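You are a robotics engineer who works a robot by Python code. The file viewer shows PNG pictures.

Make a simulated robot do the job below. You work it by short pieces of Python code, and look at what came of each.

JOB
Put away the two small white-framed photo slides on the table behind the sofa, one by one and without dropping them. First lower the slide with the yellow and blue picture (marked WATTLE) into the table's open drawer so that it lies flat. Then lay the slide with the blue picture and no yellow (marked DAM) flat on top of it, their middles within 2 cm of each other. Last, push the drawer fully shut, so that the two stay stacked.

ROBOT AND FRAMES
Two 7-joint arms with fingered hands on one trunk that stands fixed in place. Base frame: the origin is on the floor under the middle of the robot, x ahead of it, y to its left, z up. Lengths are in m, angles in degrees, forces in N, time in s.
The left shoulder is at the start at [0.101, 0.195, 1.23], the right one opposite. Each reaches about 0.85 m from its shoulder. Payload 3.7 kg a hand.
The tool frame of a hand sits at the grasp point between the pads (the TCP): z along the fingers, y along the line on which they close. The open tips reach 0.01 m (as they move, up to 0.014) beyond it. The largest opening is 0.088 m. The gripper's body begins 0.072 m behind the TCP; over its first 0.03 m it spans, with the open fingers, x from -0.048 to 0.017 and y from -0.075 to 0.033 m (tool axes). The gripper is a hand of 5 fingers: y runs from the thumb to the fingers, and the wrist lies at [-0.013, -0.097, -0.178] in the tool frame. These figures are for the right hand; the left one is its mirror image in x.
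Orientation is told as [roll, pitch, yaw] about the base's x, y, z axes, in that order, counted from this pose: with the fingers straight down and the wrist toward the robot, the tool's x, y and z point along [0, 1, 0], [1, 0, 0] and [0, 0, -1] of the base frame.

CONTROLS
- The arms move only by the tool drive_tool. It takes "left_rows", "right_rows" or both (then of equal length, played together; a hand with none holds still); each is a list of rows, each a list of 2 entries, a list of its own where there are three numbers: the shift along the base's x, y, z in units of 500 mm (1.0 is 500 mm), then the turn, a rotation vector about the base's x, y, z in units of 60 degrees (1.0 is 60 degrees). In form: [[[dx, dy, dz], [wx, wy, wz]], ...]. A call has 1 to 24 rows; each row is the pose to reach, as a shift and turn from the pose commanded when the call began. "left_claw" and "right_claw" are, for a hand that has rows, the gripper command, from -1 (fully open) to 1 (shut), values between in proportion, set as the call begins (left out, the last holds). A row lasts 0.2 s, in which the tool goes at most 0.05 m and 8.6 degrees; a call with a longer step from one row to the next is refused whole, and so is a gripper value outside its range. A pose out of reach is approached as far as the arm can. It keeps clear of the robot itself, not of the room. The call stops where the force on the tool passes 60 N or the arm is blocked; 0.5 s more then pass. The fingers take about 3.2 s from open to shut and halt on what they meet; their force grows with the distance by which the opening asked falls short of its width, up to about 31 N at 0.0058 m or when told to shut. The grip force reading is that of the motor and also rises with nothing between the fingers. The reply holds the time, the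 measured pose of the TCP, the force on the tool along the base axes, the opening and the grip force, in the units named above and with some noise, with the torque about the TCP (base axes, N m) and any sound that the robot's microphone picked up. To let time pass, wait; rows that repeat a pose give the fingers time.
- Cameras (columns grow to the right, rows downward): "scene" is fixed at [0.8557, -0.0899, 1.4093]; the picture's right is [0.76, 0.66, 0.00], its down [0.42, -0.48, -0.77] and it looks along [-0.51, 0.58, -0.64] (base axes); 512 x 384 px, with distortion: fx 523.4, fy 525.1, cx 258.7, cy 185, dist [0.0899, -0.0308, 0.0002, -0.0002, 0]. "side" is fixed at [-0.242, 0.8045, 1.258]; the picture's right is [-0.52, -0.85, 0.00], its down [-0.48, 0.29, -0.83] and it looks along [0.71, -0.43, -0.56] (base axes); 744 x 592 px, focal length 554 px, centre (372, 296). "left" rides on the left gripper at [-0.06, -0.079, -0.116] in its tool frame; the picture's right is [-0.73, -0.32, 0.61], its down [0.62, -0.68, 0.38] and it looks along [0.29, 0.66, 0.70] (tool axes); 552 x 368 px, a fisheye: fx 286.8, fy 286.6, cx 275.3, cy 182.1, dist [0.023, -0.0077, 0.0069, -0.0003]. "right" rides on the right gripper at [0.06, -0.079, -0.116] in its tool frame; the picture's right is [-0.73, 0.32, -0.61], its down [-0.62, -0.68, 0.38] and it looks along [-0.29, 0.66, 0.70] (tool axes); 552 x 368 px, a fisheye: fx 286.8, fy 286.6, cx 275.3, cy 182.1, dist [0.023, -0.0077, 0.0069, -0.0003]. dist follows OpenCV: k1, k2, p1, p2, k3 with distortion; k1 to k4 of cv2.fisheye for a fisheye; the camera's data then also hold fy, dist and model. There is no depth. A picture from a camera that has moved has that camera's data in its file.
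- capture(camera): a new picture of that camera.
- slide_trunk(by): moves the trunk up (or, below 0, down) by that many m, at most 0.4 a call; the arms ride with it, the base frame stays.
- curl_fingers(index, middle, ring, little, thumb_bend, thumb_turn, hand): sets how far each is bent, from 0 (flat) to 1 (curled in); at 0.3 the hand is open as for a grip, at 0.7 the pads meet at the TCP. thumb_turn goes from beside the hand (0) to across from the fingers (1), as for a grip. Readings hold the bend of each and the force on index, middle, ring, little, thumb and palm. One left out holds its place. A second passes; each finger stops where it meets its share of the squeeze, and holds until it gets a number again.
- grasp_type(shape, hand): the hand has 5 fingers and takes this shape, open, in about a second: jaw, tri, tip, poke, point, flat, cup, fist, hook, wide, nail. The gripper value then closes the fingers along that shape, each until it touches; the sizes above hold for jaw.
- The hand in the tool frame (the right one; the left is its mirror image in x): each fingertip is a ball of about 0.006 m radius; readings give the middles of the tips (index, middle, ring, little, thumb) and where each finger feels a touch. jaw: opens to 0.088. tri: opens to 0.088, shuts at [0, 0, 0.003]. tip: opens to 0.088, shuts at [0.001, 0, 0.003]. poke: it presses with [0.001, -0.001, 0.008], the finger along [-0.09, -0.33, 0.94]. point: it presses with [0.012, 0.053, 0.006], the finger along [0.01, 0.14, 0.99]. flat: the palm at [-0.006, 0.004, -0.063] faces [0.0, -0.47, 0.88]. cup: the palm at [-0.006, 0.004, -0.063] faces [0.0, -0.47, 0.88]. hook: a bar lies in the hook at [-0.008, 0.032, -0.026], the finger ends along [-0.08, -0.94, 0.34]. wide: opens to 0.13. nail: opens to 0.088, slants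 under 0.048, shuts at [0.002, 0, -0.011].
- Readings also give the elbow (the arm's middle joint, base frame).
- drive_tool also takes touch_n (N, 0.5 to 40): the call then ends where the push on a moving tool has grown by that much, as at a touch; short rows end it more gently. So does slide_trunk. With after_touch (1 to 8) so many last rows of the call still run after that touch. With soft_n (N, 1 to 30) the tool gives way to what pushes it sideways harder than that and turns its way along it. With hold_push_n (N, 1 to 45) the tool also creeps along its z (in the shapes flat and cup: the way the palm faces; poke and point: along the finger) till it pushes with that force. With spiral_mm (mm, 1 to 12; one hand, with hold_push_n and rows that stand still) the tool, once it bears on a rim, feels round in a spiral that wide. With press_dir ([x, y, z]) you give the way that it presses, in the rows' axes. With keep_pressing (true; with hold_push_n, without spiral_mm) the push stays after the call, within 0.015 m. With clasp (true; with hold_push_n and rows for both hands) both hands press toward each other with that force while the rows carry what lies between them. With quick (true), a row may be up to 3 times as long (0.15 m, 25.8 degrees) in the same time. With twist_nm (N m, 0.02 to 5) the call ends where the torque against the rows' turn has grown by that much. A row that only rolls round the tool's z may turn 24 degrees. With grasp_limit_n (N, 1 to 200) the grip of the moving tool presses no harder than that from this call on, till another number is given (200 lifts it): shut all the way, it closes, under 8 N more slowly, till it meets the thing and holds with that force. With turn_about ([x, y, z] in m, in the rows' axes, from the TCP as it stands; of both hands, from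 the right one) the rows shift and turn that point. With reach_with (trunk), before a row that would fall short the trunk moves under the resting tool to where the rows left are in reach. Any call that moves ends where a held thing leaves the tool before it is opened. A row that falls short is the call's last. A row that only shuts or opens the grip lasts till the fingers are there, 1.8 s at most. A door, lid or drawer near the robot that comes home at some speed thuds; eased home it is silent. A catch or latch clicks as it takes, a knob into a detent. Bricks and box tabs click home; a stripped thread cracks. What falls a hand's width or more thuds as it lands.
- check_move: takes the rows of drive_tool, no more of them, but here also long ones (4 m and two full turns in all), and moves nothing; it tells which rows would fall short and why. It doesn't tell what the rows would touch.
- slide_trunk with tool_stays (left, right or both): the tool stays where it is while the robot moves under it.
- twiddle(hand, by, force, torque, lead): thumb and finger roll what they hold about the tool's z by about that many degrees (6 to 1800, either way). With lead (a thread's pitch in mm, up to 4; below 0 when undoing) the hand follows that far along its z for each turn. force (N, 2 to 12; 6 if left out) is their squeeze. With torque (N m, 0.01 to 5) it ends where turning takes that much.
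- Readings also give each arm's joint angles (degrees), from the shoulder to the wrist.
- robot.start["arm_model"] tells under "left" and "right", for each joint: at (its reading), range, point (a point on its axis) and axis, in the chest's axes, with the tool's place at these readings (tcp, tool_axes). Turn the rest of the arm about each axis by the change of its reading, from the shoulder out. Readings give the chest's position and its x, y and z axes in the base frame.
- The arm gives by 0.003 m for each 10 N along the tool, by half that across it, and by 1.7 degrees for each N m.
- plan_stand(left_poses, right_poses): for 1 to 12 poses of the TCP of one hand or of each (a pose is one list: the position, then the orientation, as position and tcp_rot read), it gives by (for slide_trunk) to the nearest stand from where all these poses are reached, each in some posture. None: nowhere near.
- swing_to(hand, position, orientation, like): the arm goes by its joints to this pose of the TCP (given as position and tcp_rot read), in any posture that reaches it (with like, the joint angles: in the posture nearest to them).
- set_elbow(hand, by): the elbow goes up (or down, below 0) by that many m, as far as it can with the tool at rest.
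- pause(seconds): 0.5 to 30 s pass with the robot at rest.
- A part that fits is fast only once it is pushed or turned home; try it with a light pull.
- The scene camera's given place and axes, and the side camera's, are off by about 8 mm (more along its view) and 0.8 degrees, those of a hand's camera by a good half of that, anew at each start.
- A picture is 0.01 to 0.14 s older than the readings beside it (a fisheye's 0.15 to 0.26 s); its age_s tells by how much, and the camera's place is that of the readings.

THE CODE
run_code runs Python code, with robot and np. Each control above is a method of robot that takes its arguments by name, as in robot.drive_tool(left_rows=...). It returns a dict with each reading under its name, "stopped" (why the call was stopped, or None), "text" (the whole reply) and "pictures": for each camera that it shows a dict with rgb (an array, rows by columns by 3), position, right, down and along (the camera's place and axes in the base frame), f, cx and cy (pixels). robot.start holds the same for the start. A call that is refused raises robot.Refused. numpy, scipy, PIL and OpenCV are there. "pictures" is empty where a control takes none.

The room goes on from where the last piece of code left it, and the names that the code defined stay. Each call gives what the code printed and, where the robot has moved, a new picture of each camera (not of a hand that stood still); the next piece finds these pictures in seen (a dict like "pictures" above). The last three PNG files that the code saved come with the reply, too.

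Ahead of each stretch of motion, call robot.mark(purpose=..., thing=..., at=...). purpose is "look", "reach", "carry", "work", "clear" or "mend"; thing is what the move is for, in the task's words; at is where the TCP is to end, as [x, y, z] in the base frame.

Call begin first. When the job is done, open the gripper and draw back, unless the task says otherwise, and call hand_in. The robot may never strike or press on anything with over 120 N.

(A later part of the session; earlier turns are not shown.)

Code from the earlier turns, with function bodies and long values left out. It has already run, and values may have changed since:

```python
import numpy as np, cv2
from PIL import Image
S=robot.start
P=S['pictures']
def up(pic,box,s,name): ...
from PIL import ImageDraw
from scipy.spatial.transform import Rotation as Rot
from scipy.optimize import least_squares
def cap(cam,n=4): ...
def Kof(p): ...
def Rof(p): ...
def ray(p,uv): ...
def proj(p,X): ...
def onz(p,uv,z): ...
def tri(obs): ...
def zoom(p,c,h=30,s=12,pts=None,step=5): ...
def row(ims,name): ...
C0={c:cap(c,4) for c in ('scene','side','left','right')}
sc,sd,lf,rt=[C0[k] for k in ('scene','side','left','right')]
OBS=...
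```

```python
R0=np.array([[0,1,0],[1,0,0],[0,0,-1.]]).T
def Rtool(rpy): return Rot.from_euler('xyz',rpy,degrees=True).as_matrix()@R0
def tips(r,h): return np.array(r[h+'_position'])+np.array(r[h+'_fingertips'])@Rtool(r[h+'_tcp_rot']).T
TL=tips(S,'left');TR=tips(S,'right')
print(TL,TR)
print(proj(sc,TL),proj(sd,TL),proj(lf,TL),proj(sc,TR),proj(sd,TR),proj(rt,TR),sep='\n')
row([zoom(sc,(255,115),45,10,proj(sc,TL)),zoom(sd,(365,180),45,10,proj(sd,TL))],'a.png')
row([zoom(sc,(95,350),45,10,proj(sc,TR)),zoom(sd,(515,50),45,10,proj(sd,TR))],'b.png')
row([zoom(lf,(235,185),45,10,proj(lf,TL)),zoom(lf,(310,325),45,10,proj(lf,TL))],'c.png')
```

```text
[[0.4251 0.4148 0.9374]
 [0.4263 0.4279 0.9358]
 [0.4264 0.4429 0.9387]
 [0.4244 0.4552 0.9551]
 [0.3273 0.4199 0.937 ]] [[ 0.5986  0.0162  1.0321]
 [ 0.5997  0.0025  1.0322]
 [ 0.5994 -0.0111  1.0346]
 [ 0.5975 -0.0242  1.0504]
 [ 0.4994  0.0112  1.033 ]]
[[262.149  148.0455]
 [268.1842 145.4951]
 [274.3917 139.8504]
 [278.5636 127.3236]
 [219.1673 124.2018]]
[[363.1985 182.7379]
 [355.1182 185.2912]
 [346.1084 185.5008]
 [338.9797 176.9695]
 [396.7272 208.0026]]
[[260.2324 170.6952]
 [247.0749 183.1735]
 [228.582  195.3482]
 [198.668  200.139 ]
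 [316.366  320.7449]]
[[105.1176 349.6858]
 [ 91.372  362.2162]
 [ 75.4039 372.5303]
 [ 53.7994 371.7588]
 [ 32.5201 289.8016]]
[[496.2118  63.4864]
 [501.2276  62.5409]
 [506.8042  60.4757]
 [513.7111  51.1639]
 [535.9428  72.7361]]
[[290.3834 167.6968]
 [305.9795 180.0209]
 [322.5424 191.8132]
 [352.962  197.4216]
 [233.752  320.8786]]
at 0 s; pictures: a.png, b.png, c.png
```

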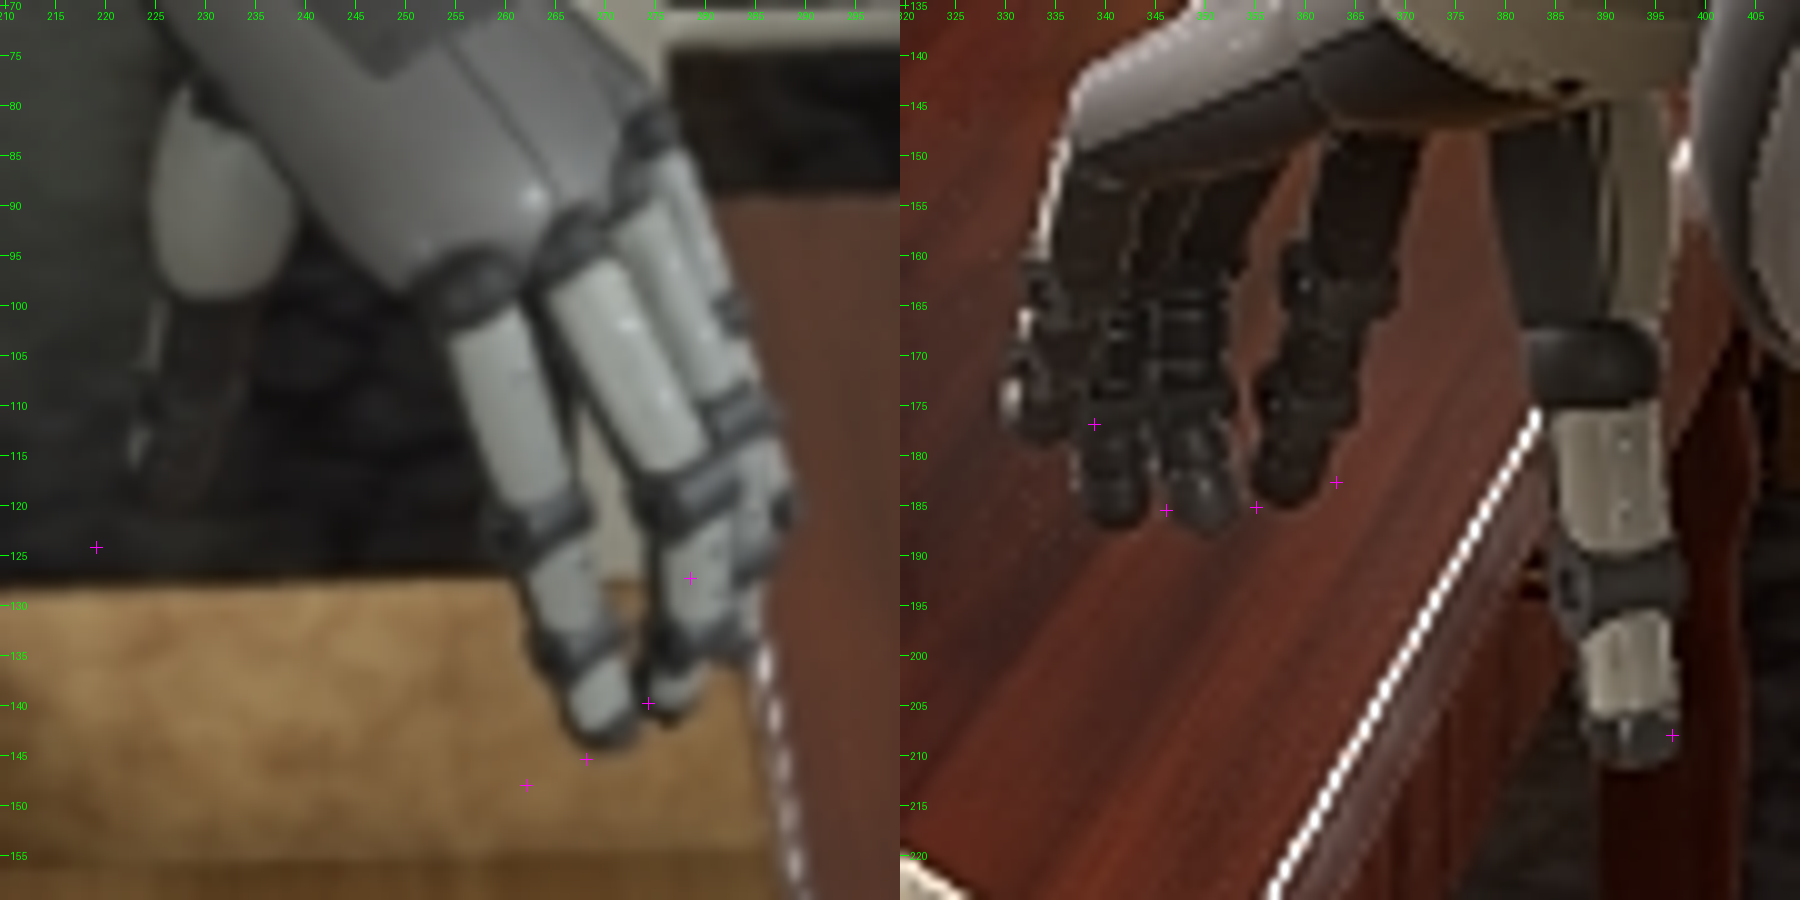

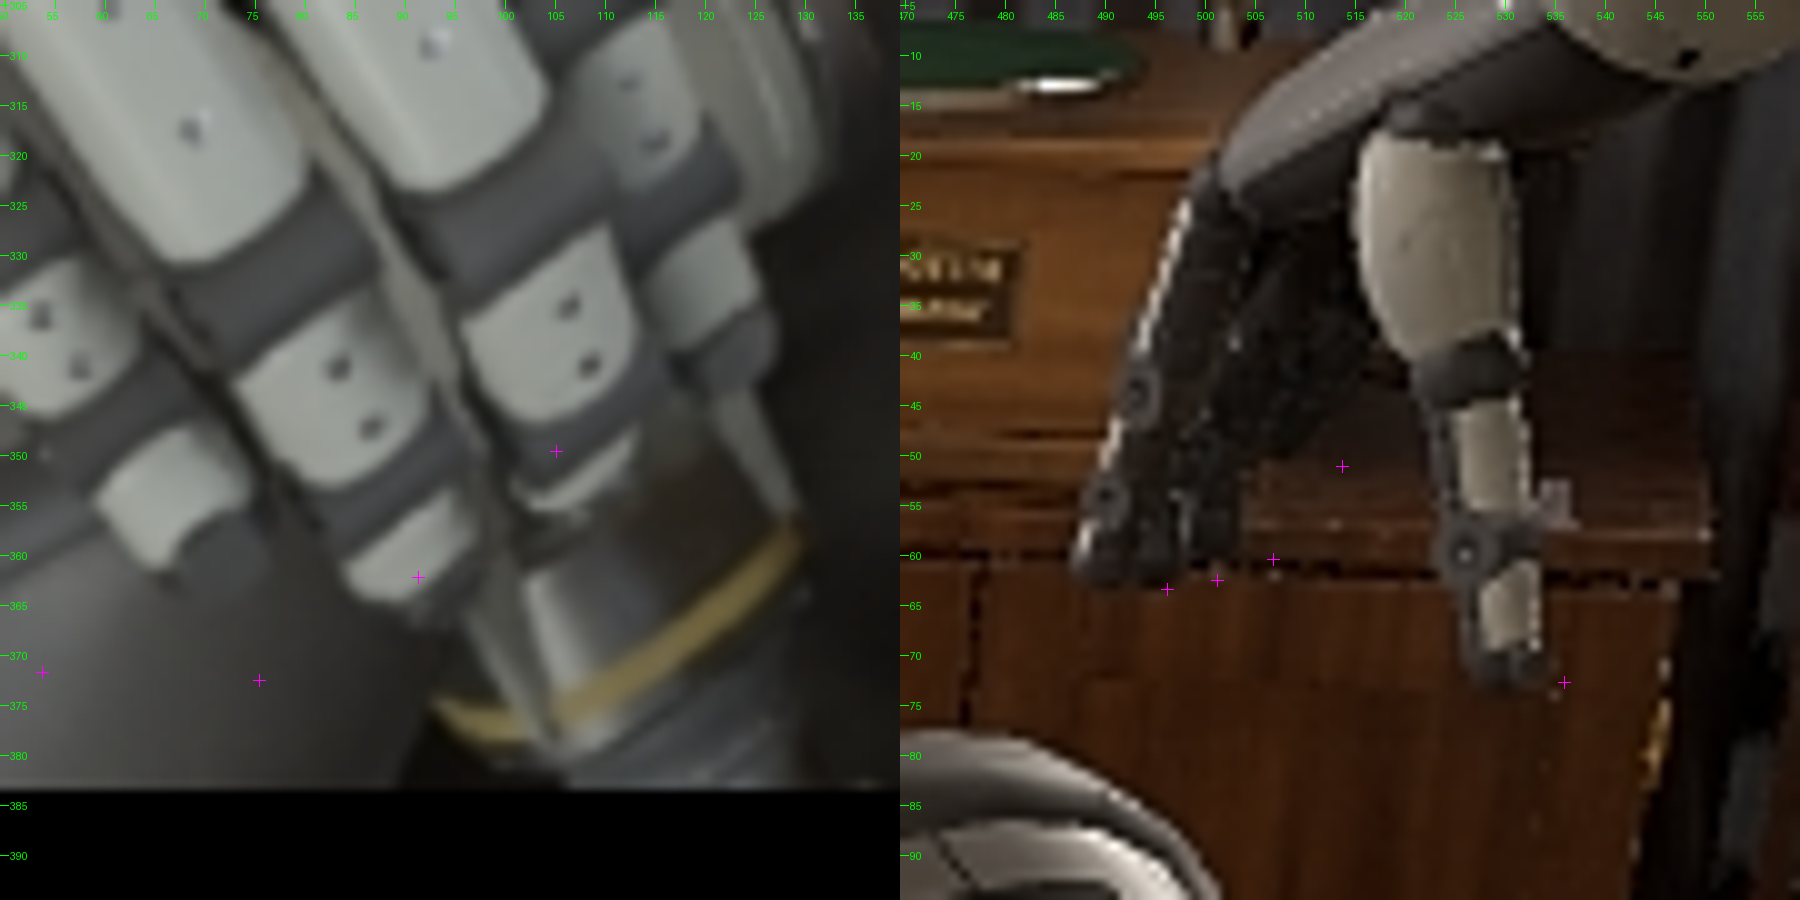

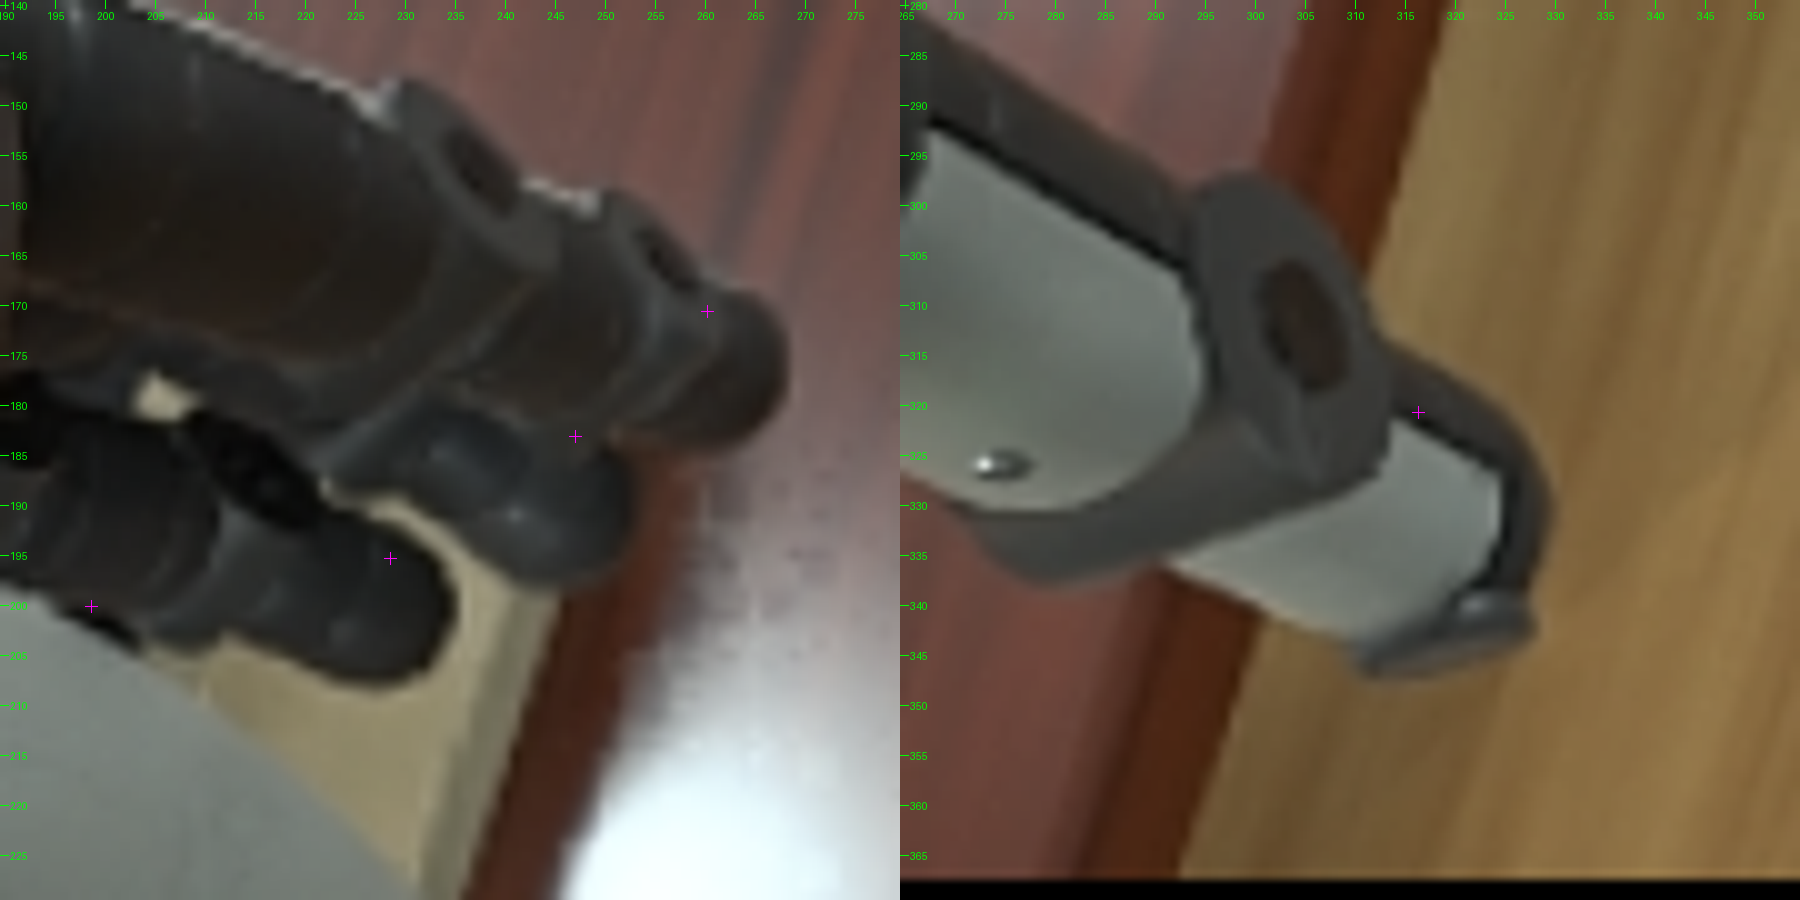

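```python
OBS.update({
'FLo':{'scene':(189.5,122.3),'side':(416,506.2)},
'FLi':{'scene':(197,122.3),'side':(401.3,503.6)},
'FRo':{'scene':(172.5,358.6),'side':(466,241.7),'left':(504.5,78.5),'right':(46.5,264.5)},
'FRi':{'scene':(184.7,358),'side':(457.3,241.2),'left':(493,79),'right':(45.3,252.5)},
'knob':{'scene':(174,231.5),'side':(460,362.5),'left':(509.5,330)},
})
nomL=np.array([[-0.005,0.049,0.002],[0.0087,0.05,0.003],[0.023,0.05,0],[0.0356,0.048,-0.016],[0,-0.0497,0.0015]])
nomR=nomL*[-1,1,1]
TL=np.array(S['left_position'])+nomL@Rtool([0,0,0]).T
TR=np.array(S['right_position'])+nomR@Rtool([0,0,0]).T
VIEWS={k:(k,C0[k]) for k in C0}
KNOWN=[('scene',TL[0],(269.8,140.5),1),('scene',TL[1],(276,138.3),1),('scene',TL[4],(226.5,117),2),('scene',TR[0],(122,338.5),1.5),('scene',TR[3],(71,359.5),1.5),
('side',TL[0],(357.7,181.7),.8),('side',TL[1],(349.8,184.2),.8),('side',TL[2],(340.8,183.9),.8),('side',TL[4],(392.3,207),1),('side',TR[0],(489.8,60.4),.8),('side',TR[4],(529.7,70),.8),
('left',TL[0],(260,176.7),1.2),('left',TL[1],(244.8,190.2),1.2),('left',TL[2],(226.7,199.8),1.2),('left',TL[4],(316.5,331),2)]
CN=['scene','side','left','right']
def corr(p,d):
    q=dict(p);R=Rof(p);q['position']=p['position']+R@d[:3];R=R@Rot.from_rotvec(d[3:]).as_matrix()
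    q['right'],q['down'],q['along']=R.T;return q
EXTRA=[]
def BA():
    names=list(OBS);X0=np.array([tri([(VIEWS[c][1],uv) for c,uv in OBS[n].items()])[0] for n in names])
    def res(x):
        D={c:x[6*i:6*i+6] for i,c in enumerate(CN)};X=dict(zip(names,x[24:].reshape(-1,3)))
        V={k:corr(p,D[c]) for k,(c,p) in VIEWS.items()};r=[]
        for c in CN:
            s=1 if c in('scene','side') else .55
            r+=list(D[c][:3]/(np.array([.005,.005,.009])*s))+list(D[c][3:]/np.radians(.55*s))
        for n in names:
            for c,uv in OBS[n].items(): r+=list((proj(V[c],X[n])-uv)/.6)
        for c,Xk,uv,s in KNOWN: r+=list((proj(V[c],Xk)-uv)/s)
        zs=np.array([X[n][2] for n in names if n[:2] in('W_','D_')]);r+=list((zs-zs.mean())/.0003)
        zs=np.array([X[n][2] for n in ('FLo','FLi','FRo','FRi')]);r+=list((zs-zs.mean())/.0005)
        for f in EXTRA: r+=list(f(X,V))
        return np.array(r)
    o=least_squares(res,np.r_[np.zeros(24),X0.ravel()],x_scale=.01)
    D={c:o.x[6*i:6*i+6] for i,c in enumerate(CN)};X=dict(zip(names,o.x[24:].reshape(-1,3)))
    cov=np.linalg.inv(o.jac.T@o.jac);sg=np.sqrt(np.diag(cov))[24:].reshape(-1,3)
    print('cost',2*o.cost,len(o.fun)-len(o.x))
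    for c in CN: print(c,D[c][:3]*1000,np.degrees(D[c][3:]))
    for n,s in zip(names,sg): print(n,X[n],s*1000)
    return D,X
D,X=BA()
def sq(P):
    P=np.array(P);c=P.mean(0);e=np.roll(P,-1,0)-P
    return c,np.linalg.norm(e,axis=1),np.degrees(np.arctan2(e[:,1],e[:,0]))
print(sq([X[k] for k in X if k[:2]=='W_']));print(sq([X[k] for k in X if k[:2]=='D_']))
e=X['FLo']-X['FRo'];print(np.linalg.norm(e),np.degrees(np.arctan2(e[1],e[0])))
row([zoom(rt,(315,175),45,10,proj(corr(rt,D['right']),TR)),zoom(rt,(235,315),45,10,proj(corr(rt,D['right']),TR))],'c.png')
```

```text
cost 36.48295269367021 79
scene [-6.5185 -4.9674 -9.3394] [-1.1669 -0.3633 -0.3929]
side [-2.496  -3.0002  2.0444] [-0.3048  0.629   0.4521]
left [ 0.2746 -3.31    2.7456] [0.0883 0.1328 0.0296]
right [ 0.4535  2.5693 -5.2532] [-0.1394 -0.1179 -0.1978]
W_TL [0.6165 0.4157 0.764 ] [1.2457 1.0173 1.1563]
W_TR [0.6673 0.4198 0.764 ] [1.3056 1.0762 1.1661]
W_BR [0.6715 0.3691 0.764 ] [1.2927 1.0255 1.1616]
W_BL [0.6211 0.3647 0.764 ] [1.1749 0.9473 1.1501]
D_A [0.4578 0.6097 0.764 ] [1.5095 1.3427 1.1616]
D_B [0.5079 0.5977 0.764 ] [1.517  1.3764 1.1656]
D_C [0.497  0.5488 0.7639] [1.4562 1.299  1.1586]
D_D [0.4467 0.5602 0.7639] [1.4508 1.2697 1.1543]
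FLo [0.0502 0.5682 0.7279] [1.7057 1.3301 1.3319]
FLi [0.0616 0.58   0.7278] [1.6956 1.315  1.3311]
FRo [0.4823 0.1355 0.7279] [1.0755 1.0504 1.2411]
FRi [0.4943 0.1472 0.7277] [1.0785 1.0339 1.2394]
knob [0.2505 0.3353 0.6782] [1.2523 0.9732 1.5419]
(array([0.6441, 0.3923, 0.764 ]), array([0.051 , 0.0509, 0.0506, 0.0512]), array([   4.6244,  -85.241 , -175.0413,   95.1084]))
(array([0.4774, 0.5791, 0.764 ]), array([0.0516, 0.0501, 0.0516, 0.0507]), array([ -13.4897, -102.6164,  167.1702,   77.4165]))
0.611551810767534 134.96262324667285
at 0 s; pictures: c.png
```

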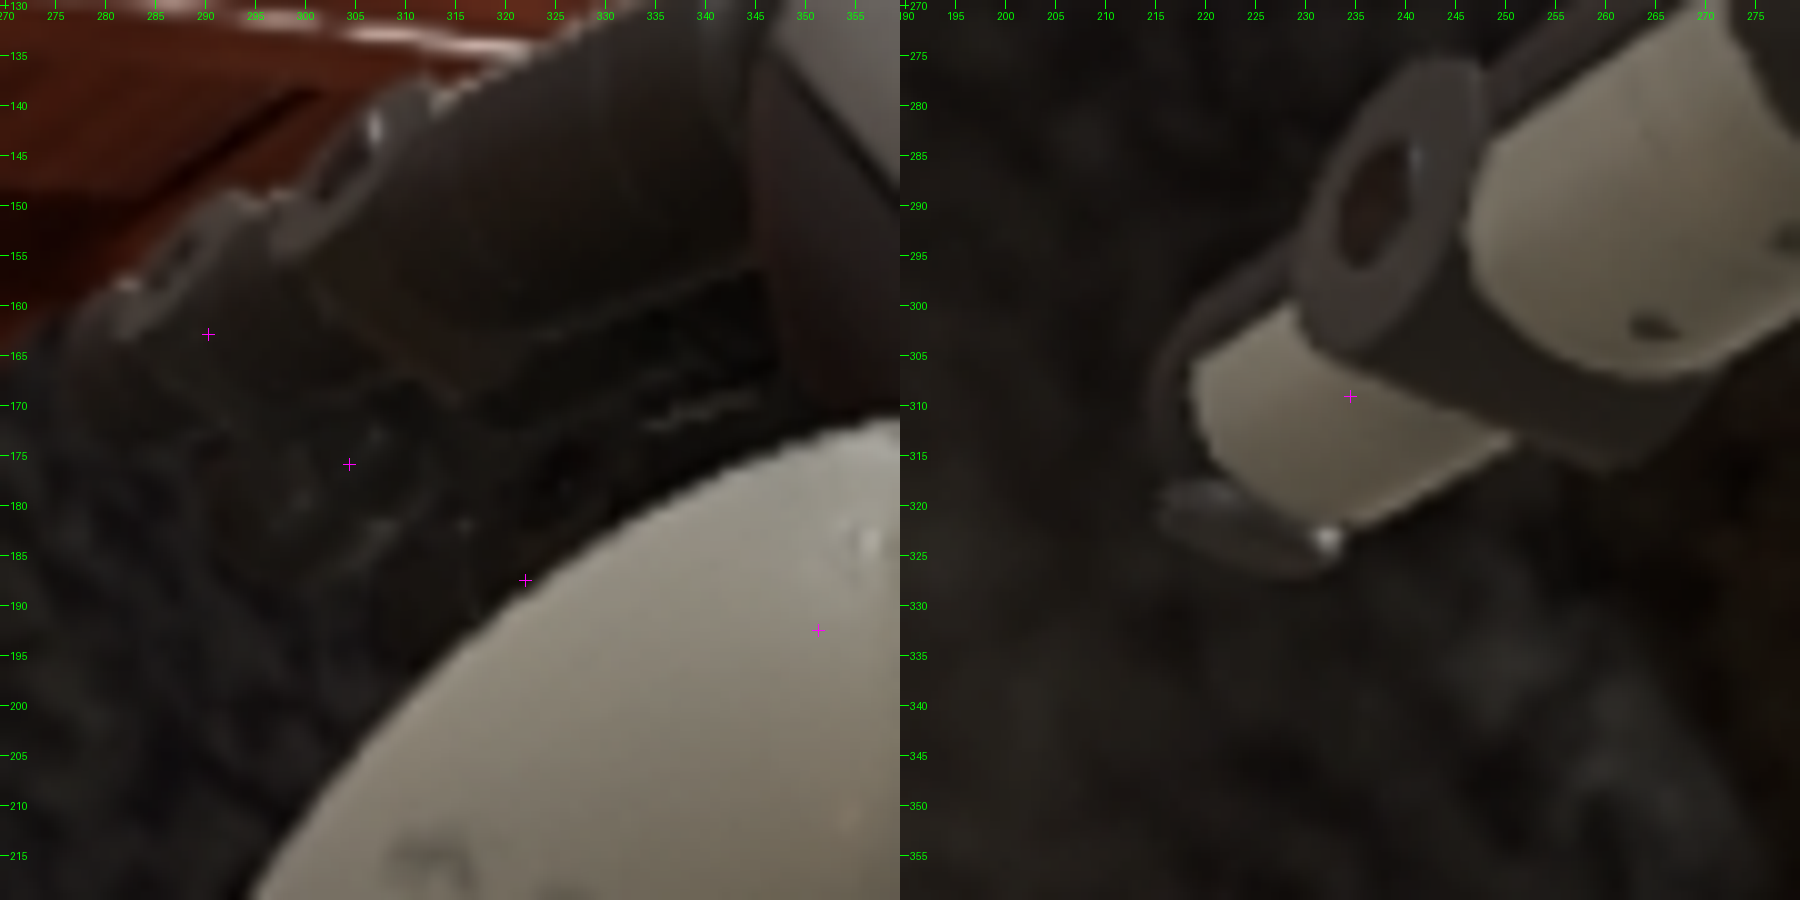

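```python
KNOWN+=[('right',TR[0],(283.5,166.5),2),('right',TR[1],(298,180),2),('right',TR[4],(227.5,311),2)]
D,X=BA()
V={k:corr(C0[k],D[k]) for k in CN}
U=np.array([1,1,0])/2**.5;W=np.array([-1,1,0])/2**.5;Z=np.array([0,0,1.])
def uv_(P): return np.array(P)@np.array([U,W,Z]).T
def xy_(u,v,z): return u*U+v*W+z*Z
# top-down mosaics
def ortho(p,z,ur=(0.35,1.15),vr=(-0.5,0.5),s=900):
    vv,uu=np.meshgrid(np.arange(vr[1],vr[0],-1/s),np.arange(ur[1],ur[0],-1/s))
    Pts=uu[...,None]*U+vv[...,None]*W+z*Z
    q=proj(p,Pts.reshape(-1,3)).reshape(uu.shape+(2,)).astype(np.float32)
    im=Image.fromarray(cv2.remap(p['rgb'],q[...,0],q[...,1],cv2.INTER_CUBIC));d=ImageDraw.Draw(im)
    for u in np.arange(np.ceil(ur[0]*20)/20,ur[1],.05):
        y=(ur[1]-u)*s;d.line([0,y,12,y],fill=(0,255,0));d.text((14,y-5),'%.2f'%u,fill=(0,255,0))
    for v in np.arange(np.ceil(vr[0]*20)/20,vr[1],.05):
        x=(vr[1]-v)*s;d.line([x,0,x,12],fill=(0,255,0));d.text((x-10,14),'%.2f'%v,fill=(0,255,0))
    return im
row([ortho(V['scene'],.761),ortho(V['side'],.761)],'a.png')
def onplane(p,uv,n,c):
    d=ray(p,uv);t=(c-p['position']@n)/(d@n);return p['position']+t*d
# side walls' tops and floor joints
print('side wall top R',uv_(tri([(V['side'],(452,249)),(V['left'],(488.5,91)),(V['scene'],(191.5,355))])[0]))
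print('side wall top L',uv_(tri([(V['side'],(396,499)),(V['scene'],(202,129.3))])[0]))
for vR in(-0.24,-0.235,-0.23):
    print(vR,uv_(onplane(V['side'],(444,281.8),W,vR)),uv_(onplane(V['side'],(342,270.5),W,vR)),uv_(onplane(V['left'],(488,125),W,vR)),uv_(onplane(V['left'],(358,130),W,vR)))
for vL in(0.36,0.355,0.35):
    print(vL,uv_(onplane(V['scene'],(205,156.5),W,vL)),uv_(onplane(V['scene'],(285,154.5),W,vL)))
print('table corner',uv_(onz(V['side'],(196.5,513),.761)),uv_(onz(V['scene'],(471,83),.761)))
print('glass top',uv_(tri([(V['side'],(210.5,291.5)),(V['scene'],(340,114.5))])[0]),'glass base',uv_(onz(V['scene'],(336,150),.765)))
print('viewer tray',uv_(tri([(V['side'],(261,240.5)),(V['scene'],(393,244))])[0]),uv_(tri([(V['side'],(227,282)),(V['scene'],(373.5,186))])[0]))
print('viewer top',uv_(tri([(V['side'],(198.5,177)),(V['scene'],(473,189))])[0]),uv_(tri([(V['side'],(153,212)),(V['scene'],(442,134.5))])[0]))
```

```text
cost 43.3877990136347 85
scene [ -5.6575  -6.3779 -11.689 ] [-1.2717 -0.4005 -0.4237]
side [-1.5231 -2.7975  1.1129] [-0.2949  0.5579  0.4765]
left [ 0.3997 -3.2157  2.4769] [ 0.1357  0.0819 -0.0206]
right [ 3.6639  0.2618 -6.8541] [-0.2424 -0.093  -0.4339]
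W_TL [0.6174 0.4158 0.7638] [1.1814 1.0052 1.1113]
W_TR [0.6684 0.42   0.7638] [1.2048 1.0612 1.1223]
W_BR [0.6727 0.3692 0.7639] [1.1817 1.0018 1.1175]
W_BL [0.6221 0.3648 0.7638] [1.0868 0.9256 1.106 ]
D_A [0.4583 0.6099 0.7639] [1.4876 1.341  1.1159]
D_B [0.5086 0.5979 0.7638] [1.486  1.3738 1.1195]
D_C [0.4977 0.5489 0.7637] [1.4269 1.2962 1.1132]
D_D [0.4473 0.5603 0.7638] [1.4303 1.2676 1.1093]
FLo [0.05   0.568  0.7272] [1.6861 1.3241 1.3009]
FLi [0.0615 0.5798 0.7271] [1.6775 1.3101 1.2998]
FRo [0.4831 0.1346 0.7273] [0.9922 0.9052 1.2109]
FRi [0.4951 0.1464 0.7271] [0.9943 0.898  1.209 ]
knob [0.2507 0.335  0.6776] [1.2066 0.9519 1.5195]
side wall top R [ 0.4621 -0.235   0.715 ]
side wall top L [0.4634 0.3537 0.7151]
-0.24 [ 0.4728 -0.24    0.632 ] [ 0.6933 -0.24    0.6292] [ 0.4656 -0.24    0.6233] [ 0.7099 -0.24    0.6226]
-0.235 [ 0.4724 -0.235   0.6352] [ 0.6918 -0.235   0.6324] [ 0.4656 -0.235   0.631 ] [ 0.7055 -0.235   0.6303]
-0.23 [ 0.472  -0.23    0.6384] [ 0.6903 -0.23    0.6356] [ 0.4656 -0.23    0.6387] [ 0.7012 -0.23    0.638 ]
0.36 [0.4665 0.36   0.63  ] [0.6651 0.36   0.6273]
0.355 [0.4668 0.355  0.6339] [0.6645 0.355  0.6311]
0.35 [0.4672 0.35   0.6377] [0.6639 0.35   0.635 ]
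table corner [0.6503 0.4475 0.761 ] [1.1255 0.4431 0.761 ]
glass top [0.7483 0.1913 0.8499] glass base [0.75   0.1897 0.765 ]
viewer tray [ 0.7977 -0.0842  0.7727] [0.7971 0.0608 0.7748]
viewer top [ 0.9003 -0.0828  0.887 ] [0.9006 0.0613 0.8875]
at 0 s; pictures: a.png
```

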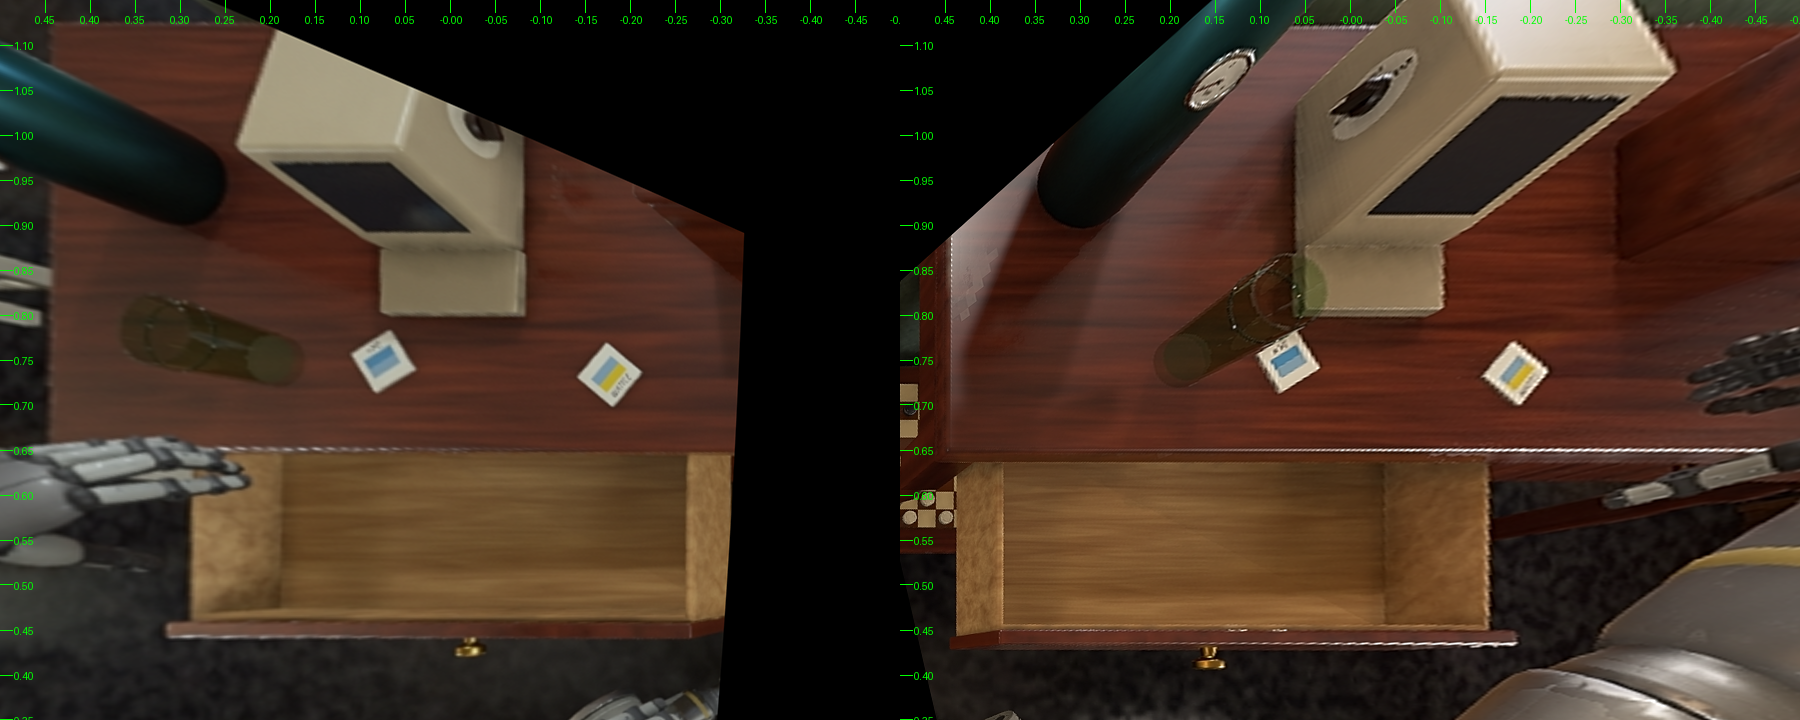

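```python
cW,_,aW=sq([X[k] for k in X if k[:2]=='W_']);cD,_,aD=sq([X[k] for k in X if k[:2]=='D_'])
yW=np.mean((aW+45)%90-45);yD=np.mean((aD+45)%90-45)
print(cW,yW,cD,yD)
cmd={'p':np.array(S['left_position']),'R':Rtool([0,0,0])}
def mkrows(poses):
    return [[list(map(float,(np.array(p)-cmd['p'])/.5)),list(map(float,Rot.from_matrix(R@cmd['R'].T).as_rotvec(degrees=True)/60))] for p,R in poses]
def path(p1,R1,via=(),step=.035,dang=6.5,nmin=2):
    # Bezier curve through control points, eased in and out
    from math import comb
    cp=np.array([cmd['p'],*via,p1]);m=len(cp)-1;t=np.linspace(0,1,400)
    B=sum(comb(m,i)*(t**i*(1-t)**(m-i))[:,None]*cp[i] for i in range(m+1))
    L=np.r_[0,np.cumsum(np.linalg.norm(np.diff(B,axis=0),axis=1))]+t*1e-9
    rv=Rot.from_matrix(R1@cmd['R'].T).as_rotvec()
    n=int(min(24,max(nmin,np.ceil(1.3*L[-1]/step),np.ceil(1.3*np.degrees(np.linalg.norm(rv))/dang))))
    k=np.arange(1,n+1)/n;s=.45*k+.55*(3*k**2-2*k**3)
    return [(np.array([np.interp(a*L[-1],L,B[:,j]) for j in range(3)]),Rot.from_rotvec(rv*a).as_matrix()@cmd['R']) for a in s]
def show(r):
    for k in ('stopped','time','left_position','left_tcp_rot','left_wrist_force','left_ft_torque','left_gripper_width','left_grip_force','left_bend','left_finger forces','left_fingertips','left_joint angles','left_elbow'): print(k,r.get(k))
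    for l in r['text'].split('\n'):
        if l.split(':')[0] not in S and not l.startswith('right'): print('>>',l)
def go(poses,**kw):
    global last
    last=robot.drive_tool(left_rows=mkrows(poses),**kw)
    if last['stopped'] or 'hold_push_n' in kw or 'soft_n' in kw:
        cmd['p']=np.array(last['left_position']);cmd['R']=poses[-1][1] if np.allclose(poses[-1][1],cmd['R']) else Rtool(last['left_tcp_rot'])
    else: cmd['p'],cmd['R']=np.array(poses[-1][0]),poses[-1][1]
    return last
claw=lambda w:1-2*w/.088
pp=path(cW+[0,0,.04],Rtool([0,0,yW]),via=[cW+[-.02,0,.15]])
print(len(pp),robot.check_move(left_rows=mkrows(pp+[(cW,Rtool([0,0,yW]))]))['text'])
drop=xy_(.565,-.03,.64)
for ydrop,yd in((40,yD+90),(yW,yD)):
    seq=[(cW+[0,0,.04],yW),(cW,yW),(cW+[0,0,.05],yW),(drop+[0,0,.17],ydrop),(drop,ydrop),(drop+[0,0,.17],ydrop),(cD+[0,0,.05],yd),(cD,yd),(cD+[0,0,.05],yd),(drop+[0,0,.17],ydrop),(drop,ydrop)]
    print(robot.check_move(left_rows=mkrows([(p,Rtool([0,0,y])) for p,y in seq]))['text'])
```

```text
[0.6452 0.3924 0.7638] 4.953348249348323 [0.478  0.5793 0.7638] -12.85199803299106
12 every row is in reach
left fingertips at the last pose, as now bent (base frame): [[0.695, 0.391, 0.762], [0.694, 0.405, 0.761], [0.693, 0.419, 0.764], [0.69, 0.432, 0.78], [0.596, 0.387, 0.763]]
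every row is in reach
left fingertips at the last pose, as now bent (base frame): [[0.462, 0.405, 0.638], [0.453, 0.417, 0.637], [0.444, 0.427, 0.64], [0.435, 0.436, 0.656], [0.383, 0.345, 0.639]]
every row is in reach
left fingertips at the last pose, as now bent (base frame): [[0.47, 0.377, 0.638], [0.47, 0.391, 0.637], [0.469, 0.405, 0.64], [0.466, 0.418, 0.656], [0.371, 0.373, 0.639]]
at 0 s; pictures: scene, side
```

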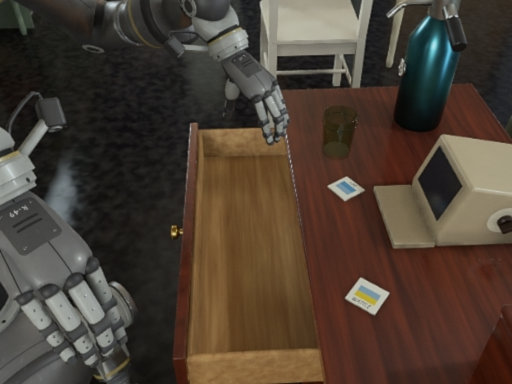

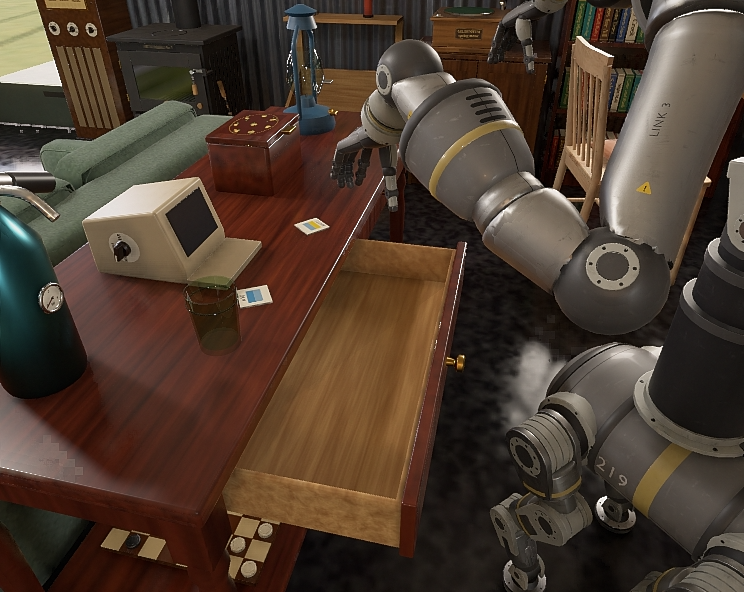

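```python
tgt=cW+[0,0,.03]+Rtool([0,0,yW])@np.array([.002,0,0])
robot.mark(purpose='reach',thing='slide marked WATTLE',at=[float(cW[0]),float(cW[1]),.765])
r=robot.grasp_type(shape='nail',hand='left');show(r)
r=go(path(tgt,Rtool([0,0,yW]),via=[cW+[-.02,0,.15]]),left_claw=claw(.061));show(r)
```

```text
stopped None
time 0.9
left_position [0.3765, 0.4196, 0.9388]
left_tcp_rot [0.0, 0.0, 0.0]
left_wrist_force [-0.8, -0.1, 0.1]
left_ft_torque [0.0, -0.01, 0.0]
left_gripper_width 0.0879
left_grip_force 0.0
left_bend [0.31, 0.9, 0.92, 0.92, 0.33, 0.97]
left_finger forces [0.0, 0.0, 0.1, 0.0, 0.0, 0.0]
left_fingertips [[-0.0002, 0.0485, 0.0029], [0.008, -0.0035, -0.0358], [0.0205, -0.0069, -0.0423], [0.0314, -0.0074, -0.0472], [0.0001, -0.0491, 0.0018]]
left_joint angles [-19.4, 36.9, 40.8, 131.7, 52.6, -79.4, 0.6]
left_elbow [-0.0051, 0.4115, 0.9983]
stopped None
time 3.9
left_position [0.6449, 0.3947, 0.7938]
left_tcp_rot [-0.1, 0.1, 5.0]
left_wrist_force [0.0, -0.1, 0.6]
left_ft_torque [-0.01, -0.01, -0.01]
left_gripper_width 0.0612
left_grip_force 0.1
left_bend [0.45, 0.93, 0.95, 0.96, 0.38, 1.0]
left_finger forces [0.1, 0.0, 0.1, 0.0, 0.0, 0.0]
left_fingertips [[0.0001, 0.036, -0.0034], [0.0072, -0.003, -0.0396], [0.0212, -0.005, -0.046], [0.0311, -0.007, -0.0521], [0.0001, -0.0376, -0.0042]]
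left_joint angles [33.2, 31.3, -7.6, 71.3, 30.7, -56.8, 1.8]
left_elbow [0.2406, 0.3645, 0.9761]
>> left joints allow a turn about the tool's z of: [60.0, -110.0]
at 4 s; pictures: scene, left, side
```

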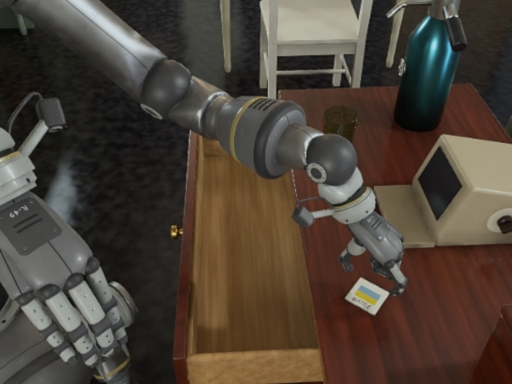

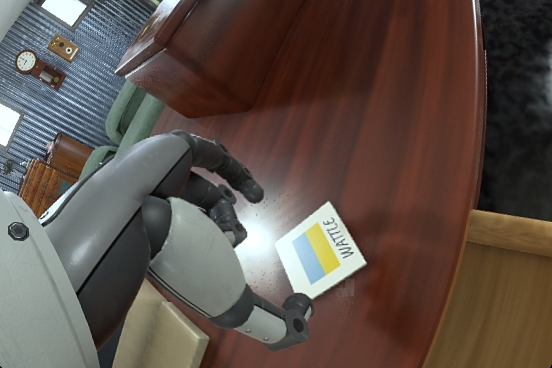

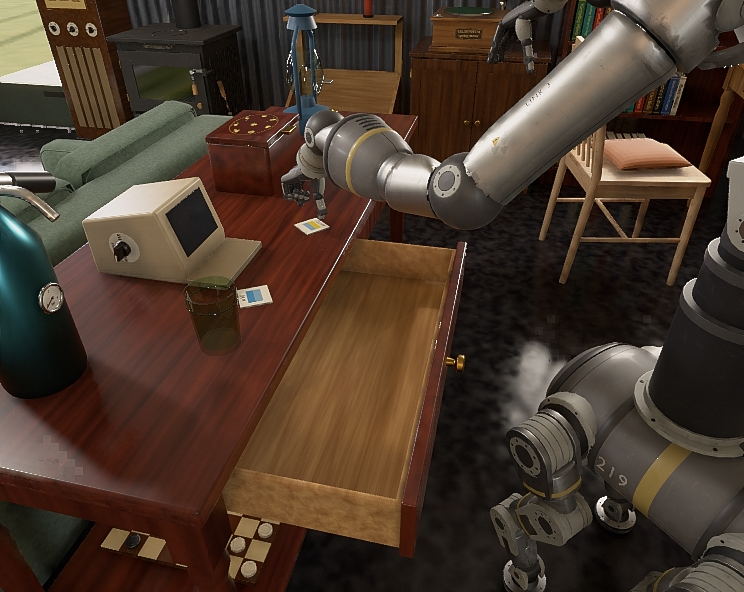

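```python
C1={c:cap(c,4) for c in ('scene','side','left')}
V1={c:corr(C1[c],D[c]) for c in C1}
T1=tips(last,'left');WP=np.array([X[k] for k in X if k[:2]=='W_'])
pts=np.r_[T1[[0,4]],WP]
print(proj(V1['left'],pts));print(proj(V1['scene'],pts));print(proj(V1['side'],pts))
zoom(V1['left'],(305,255),80,8,proj(V1['left'],pts),10).save('a.png')
row([zoom(V1['scene'],(370,280),42,10,proj(V1['scene'],pts)),zoom(V1['side'],(310,208),42,10,proj(V1['side'],pts))],'b.png')
```

```text
[[254.6439 193.6347]
 [300.7662 307.8361]
 [294.3583 310.1297]
 [267.4001 242.31  ]
 [325.7656 196.6436]
 [365.7846 263.7561]]
[[392.9741 291.7554]
 [348.5486 267.8785]
 [360.047  276.4853]
 [389.749  292.3656]
 [374.498  314.6562]
 [344.2702 297.6888]]
[[299.4609 203.6898]
 [319.7475 216.667 ]
 [306.9088 234.0916]
 [293.2908 224.1996]
 [315.496  217.1612]
 [329.4839 226.5259]]
at 4 s; pictures: a.png, b.png
```

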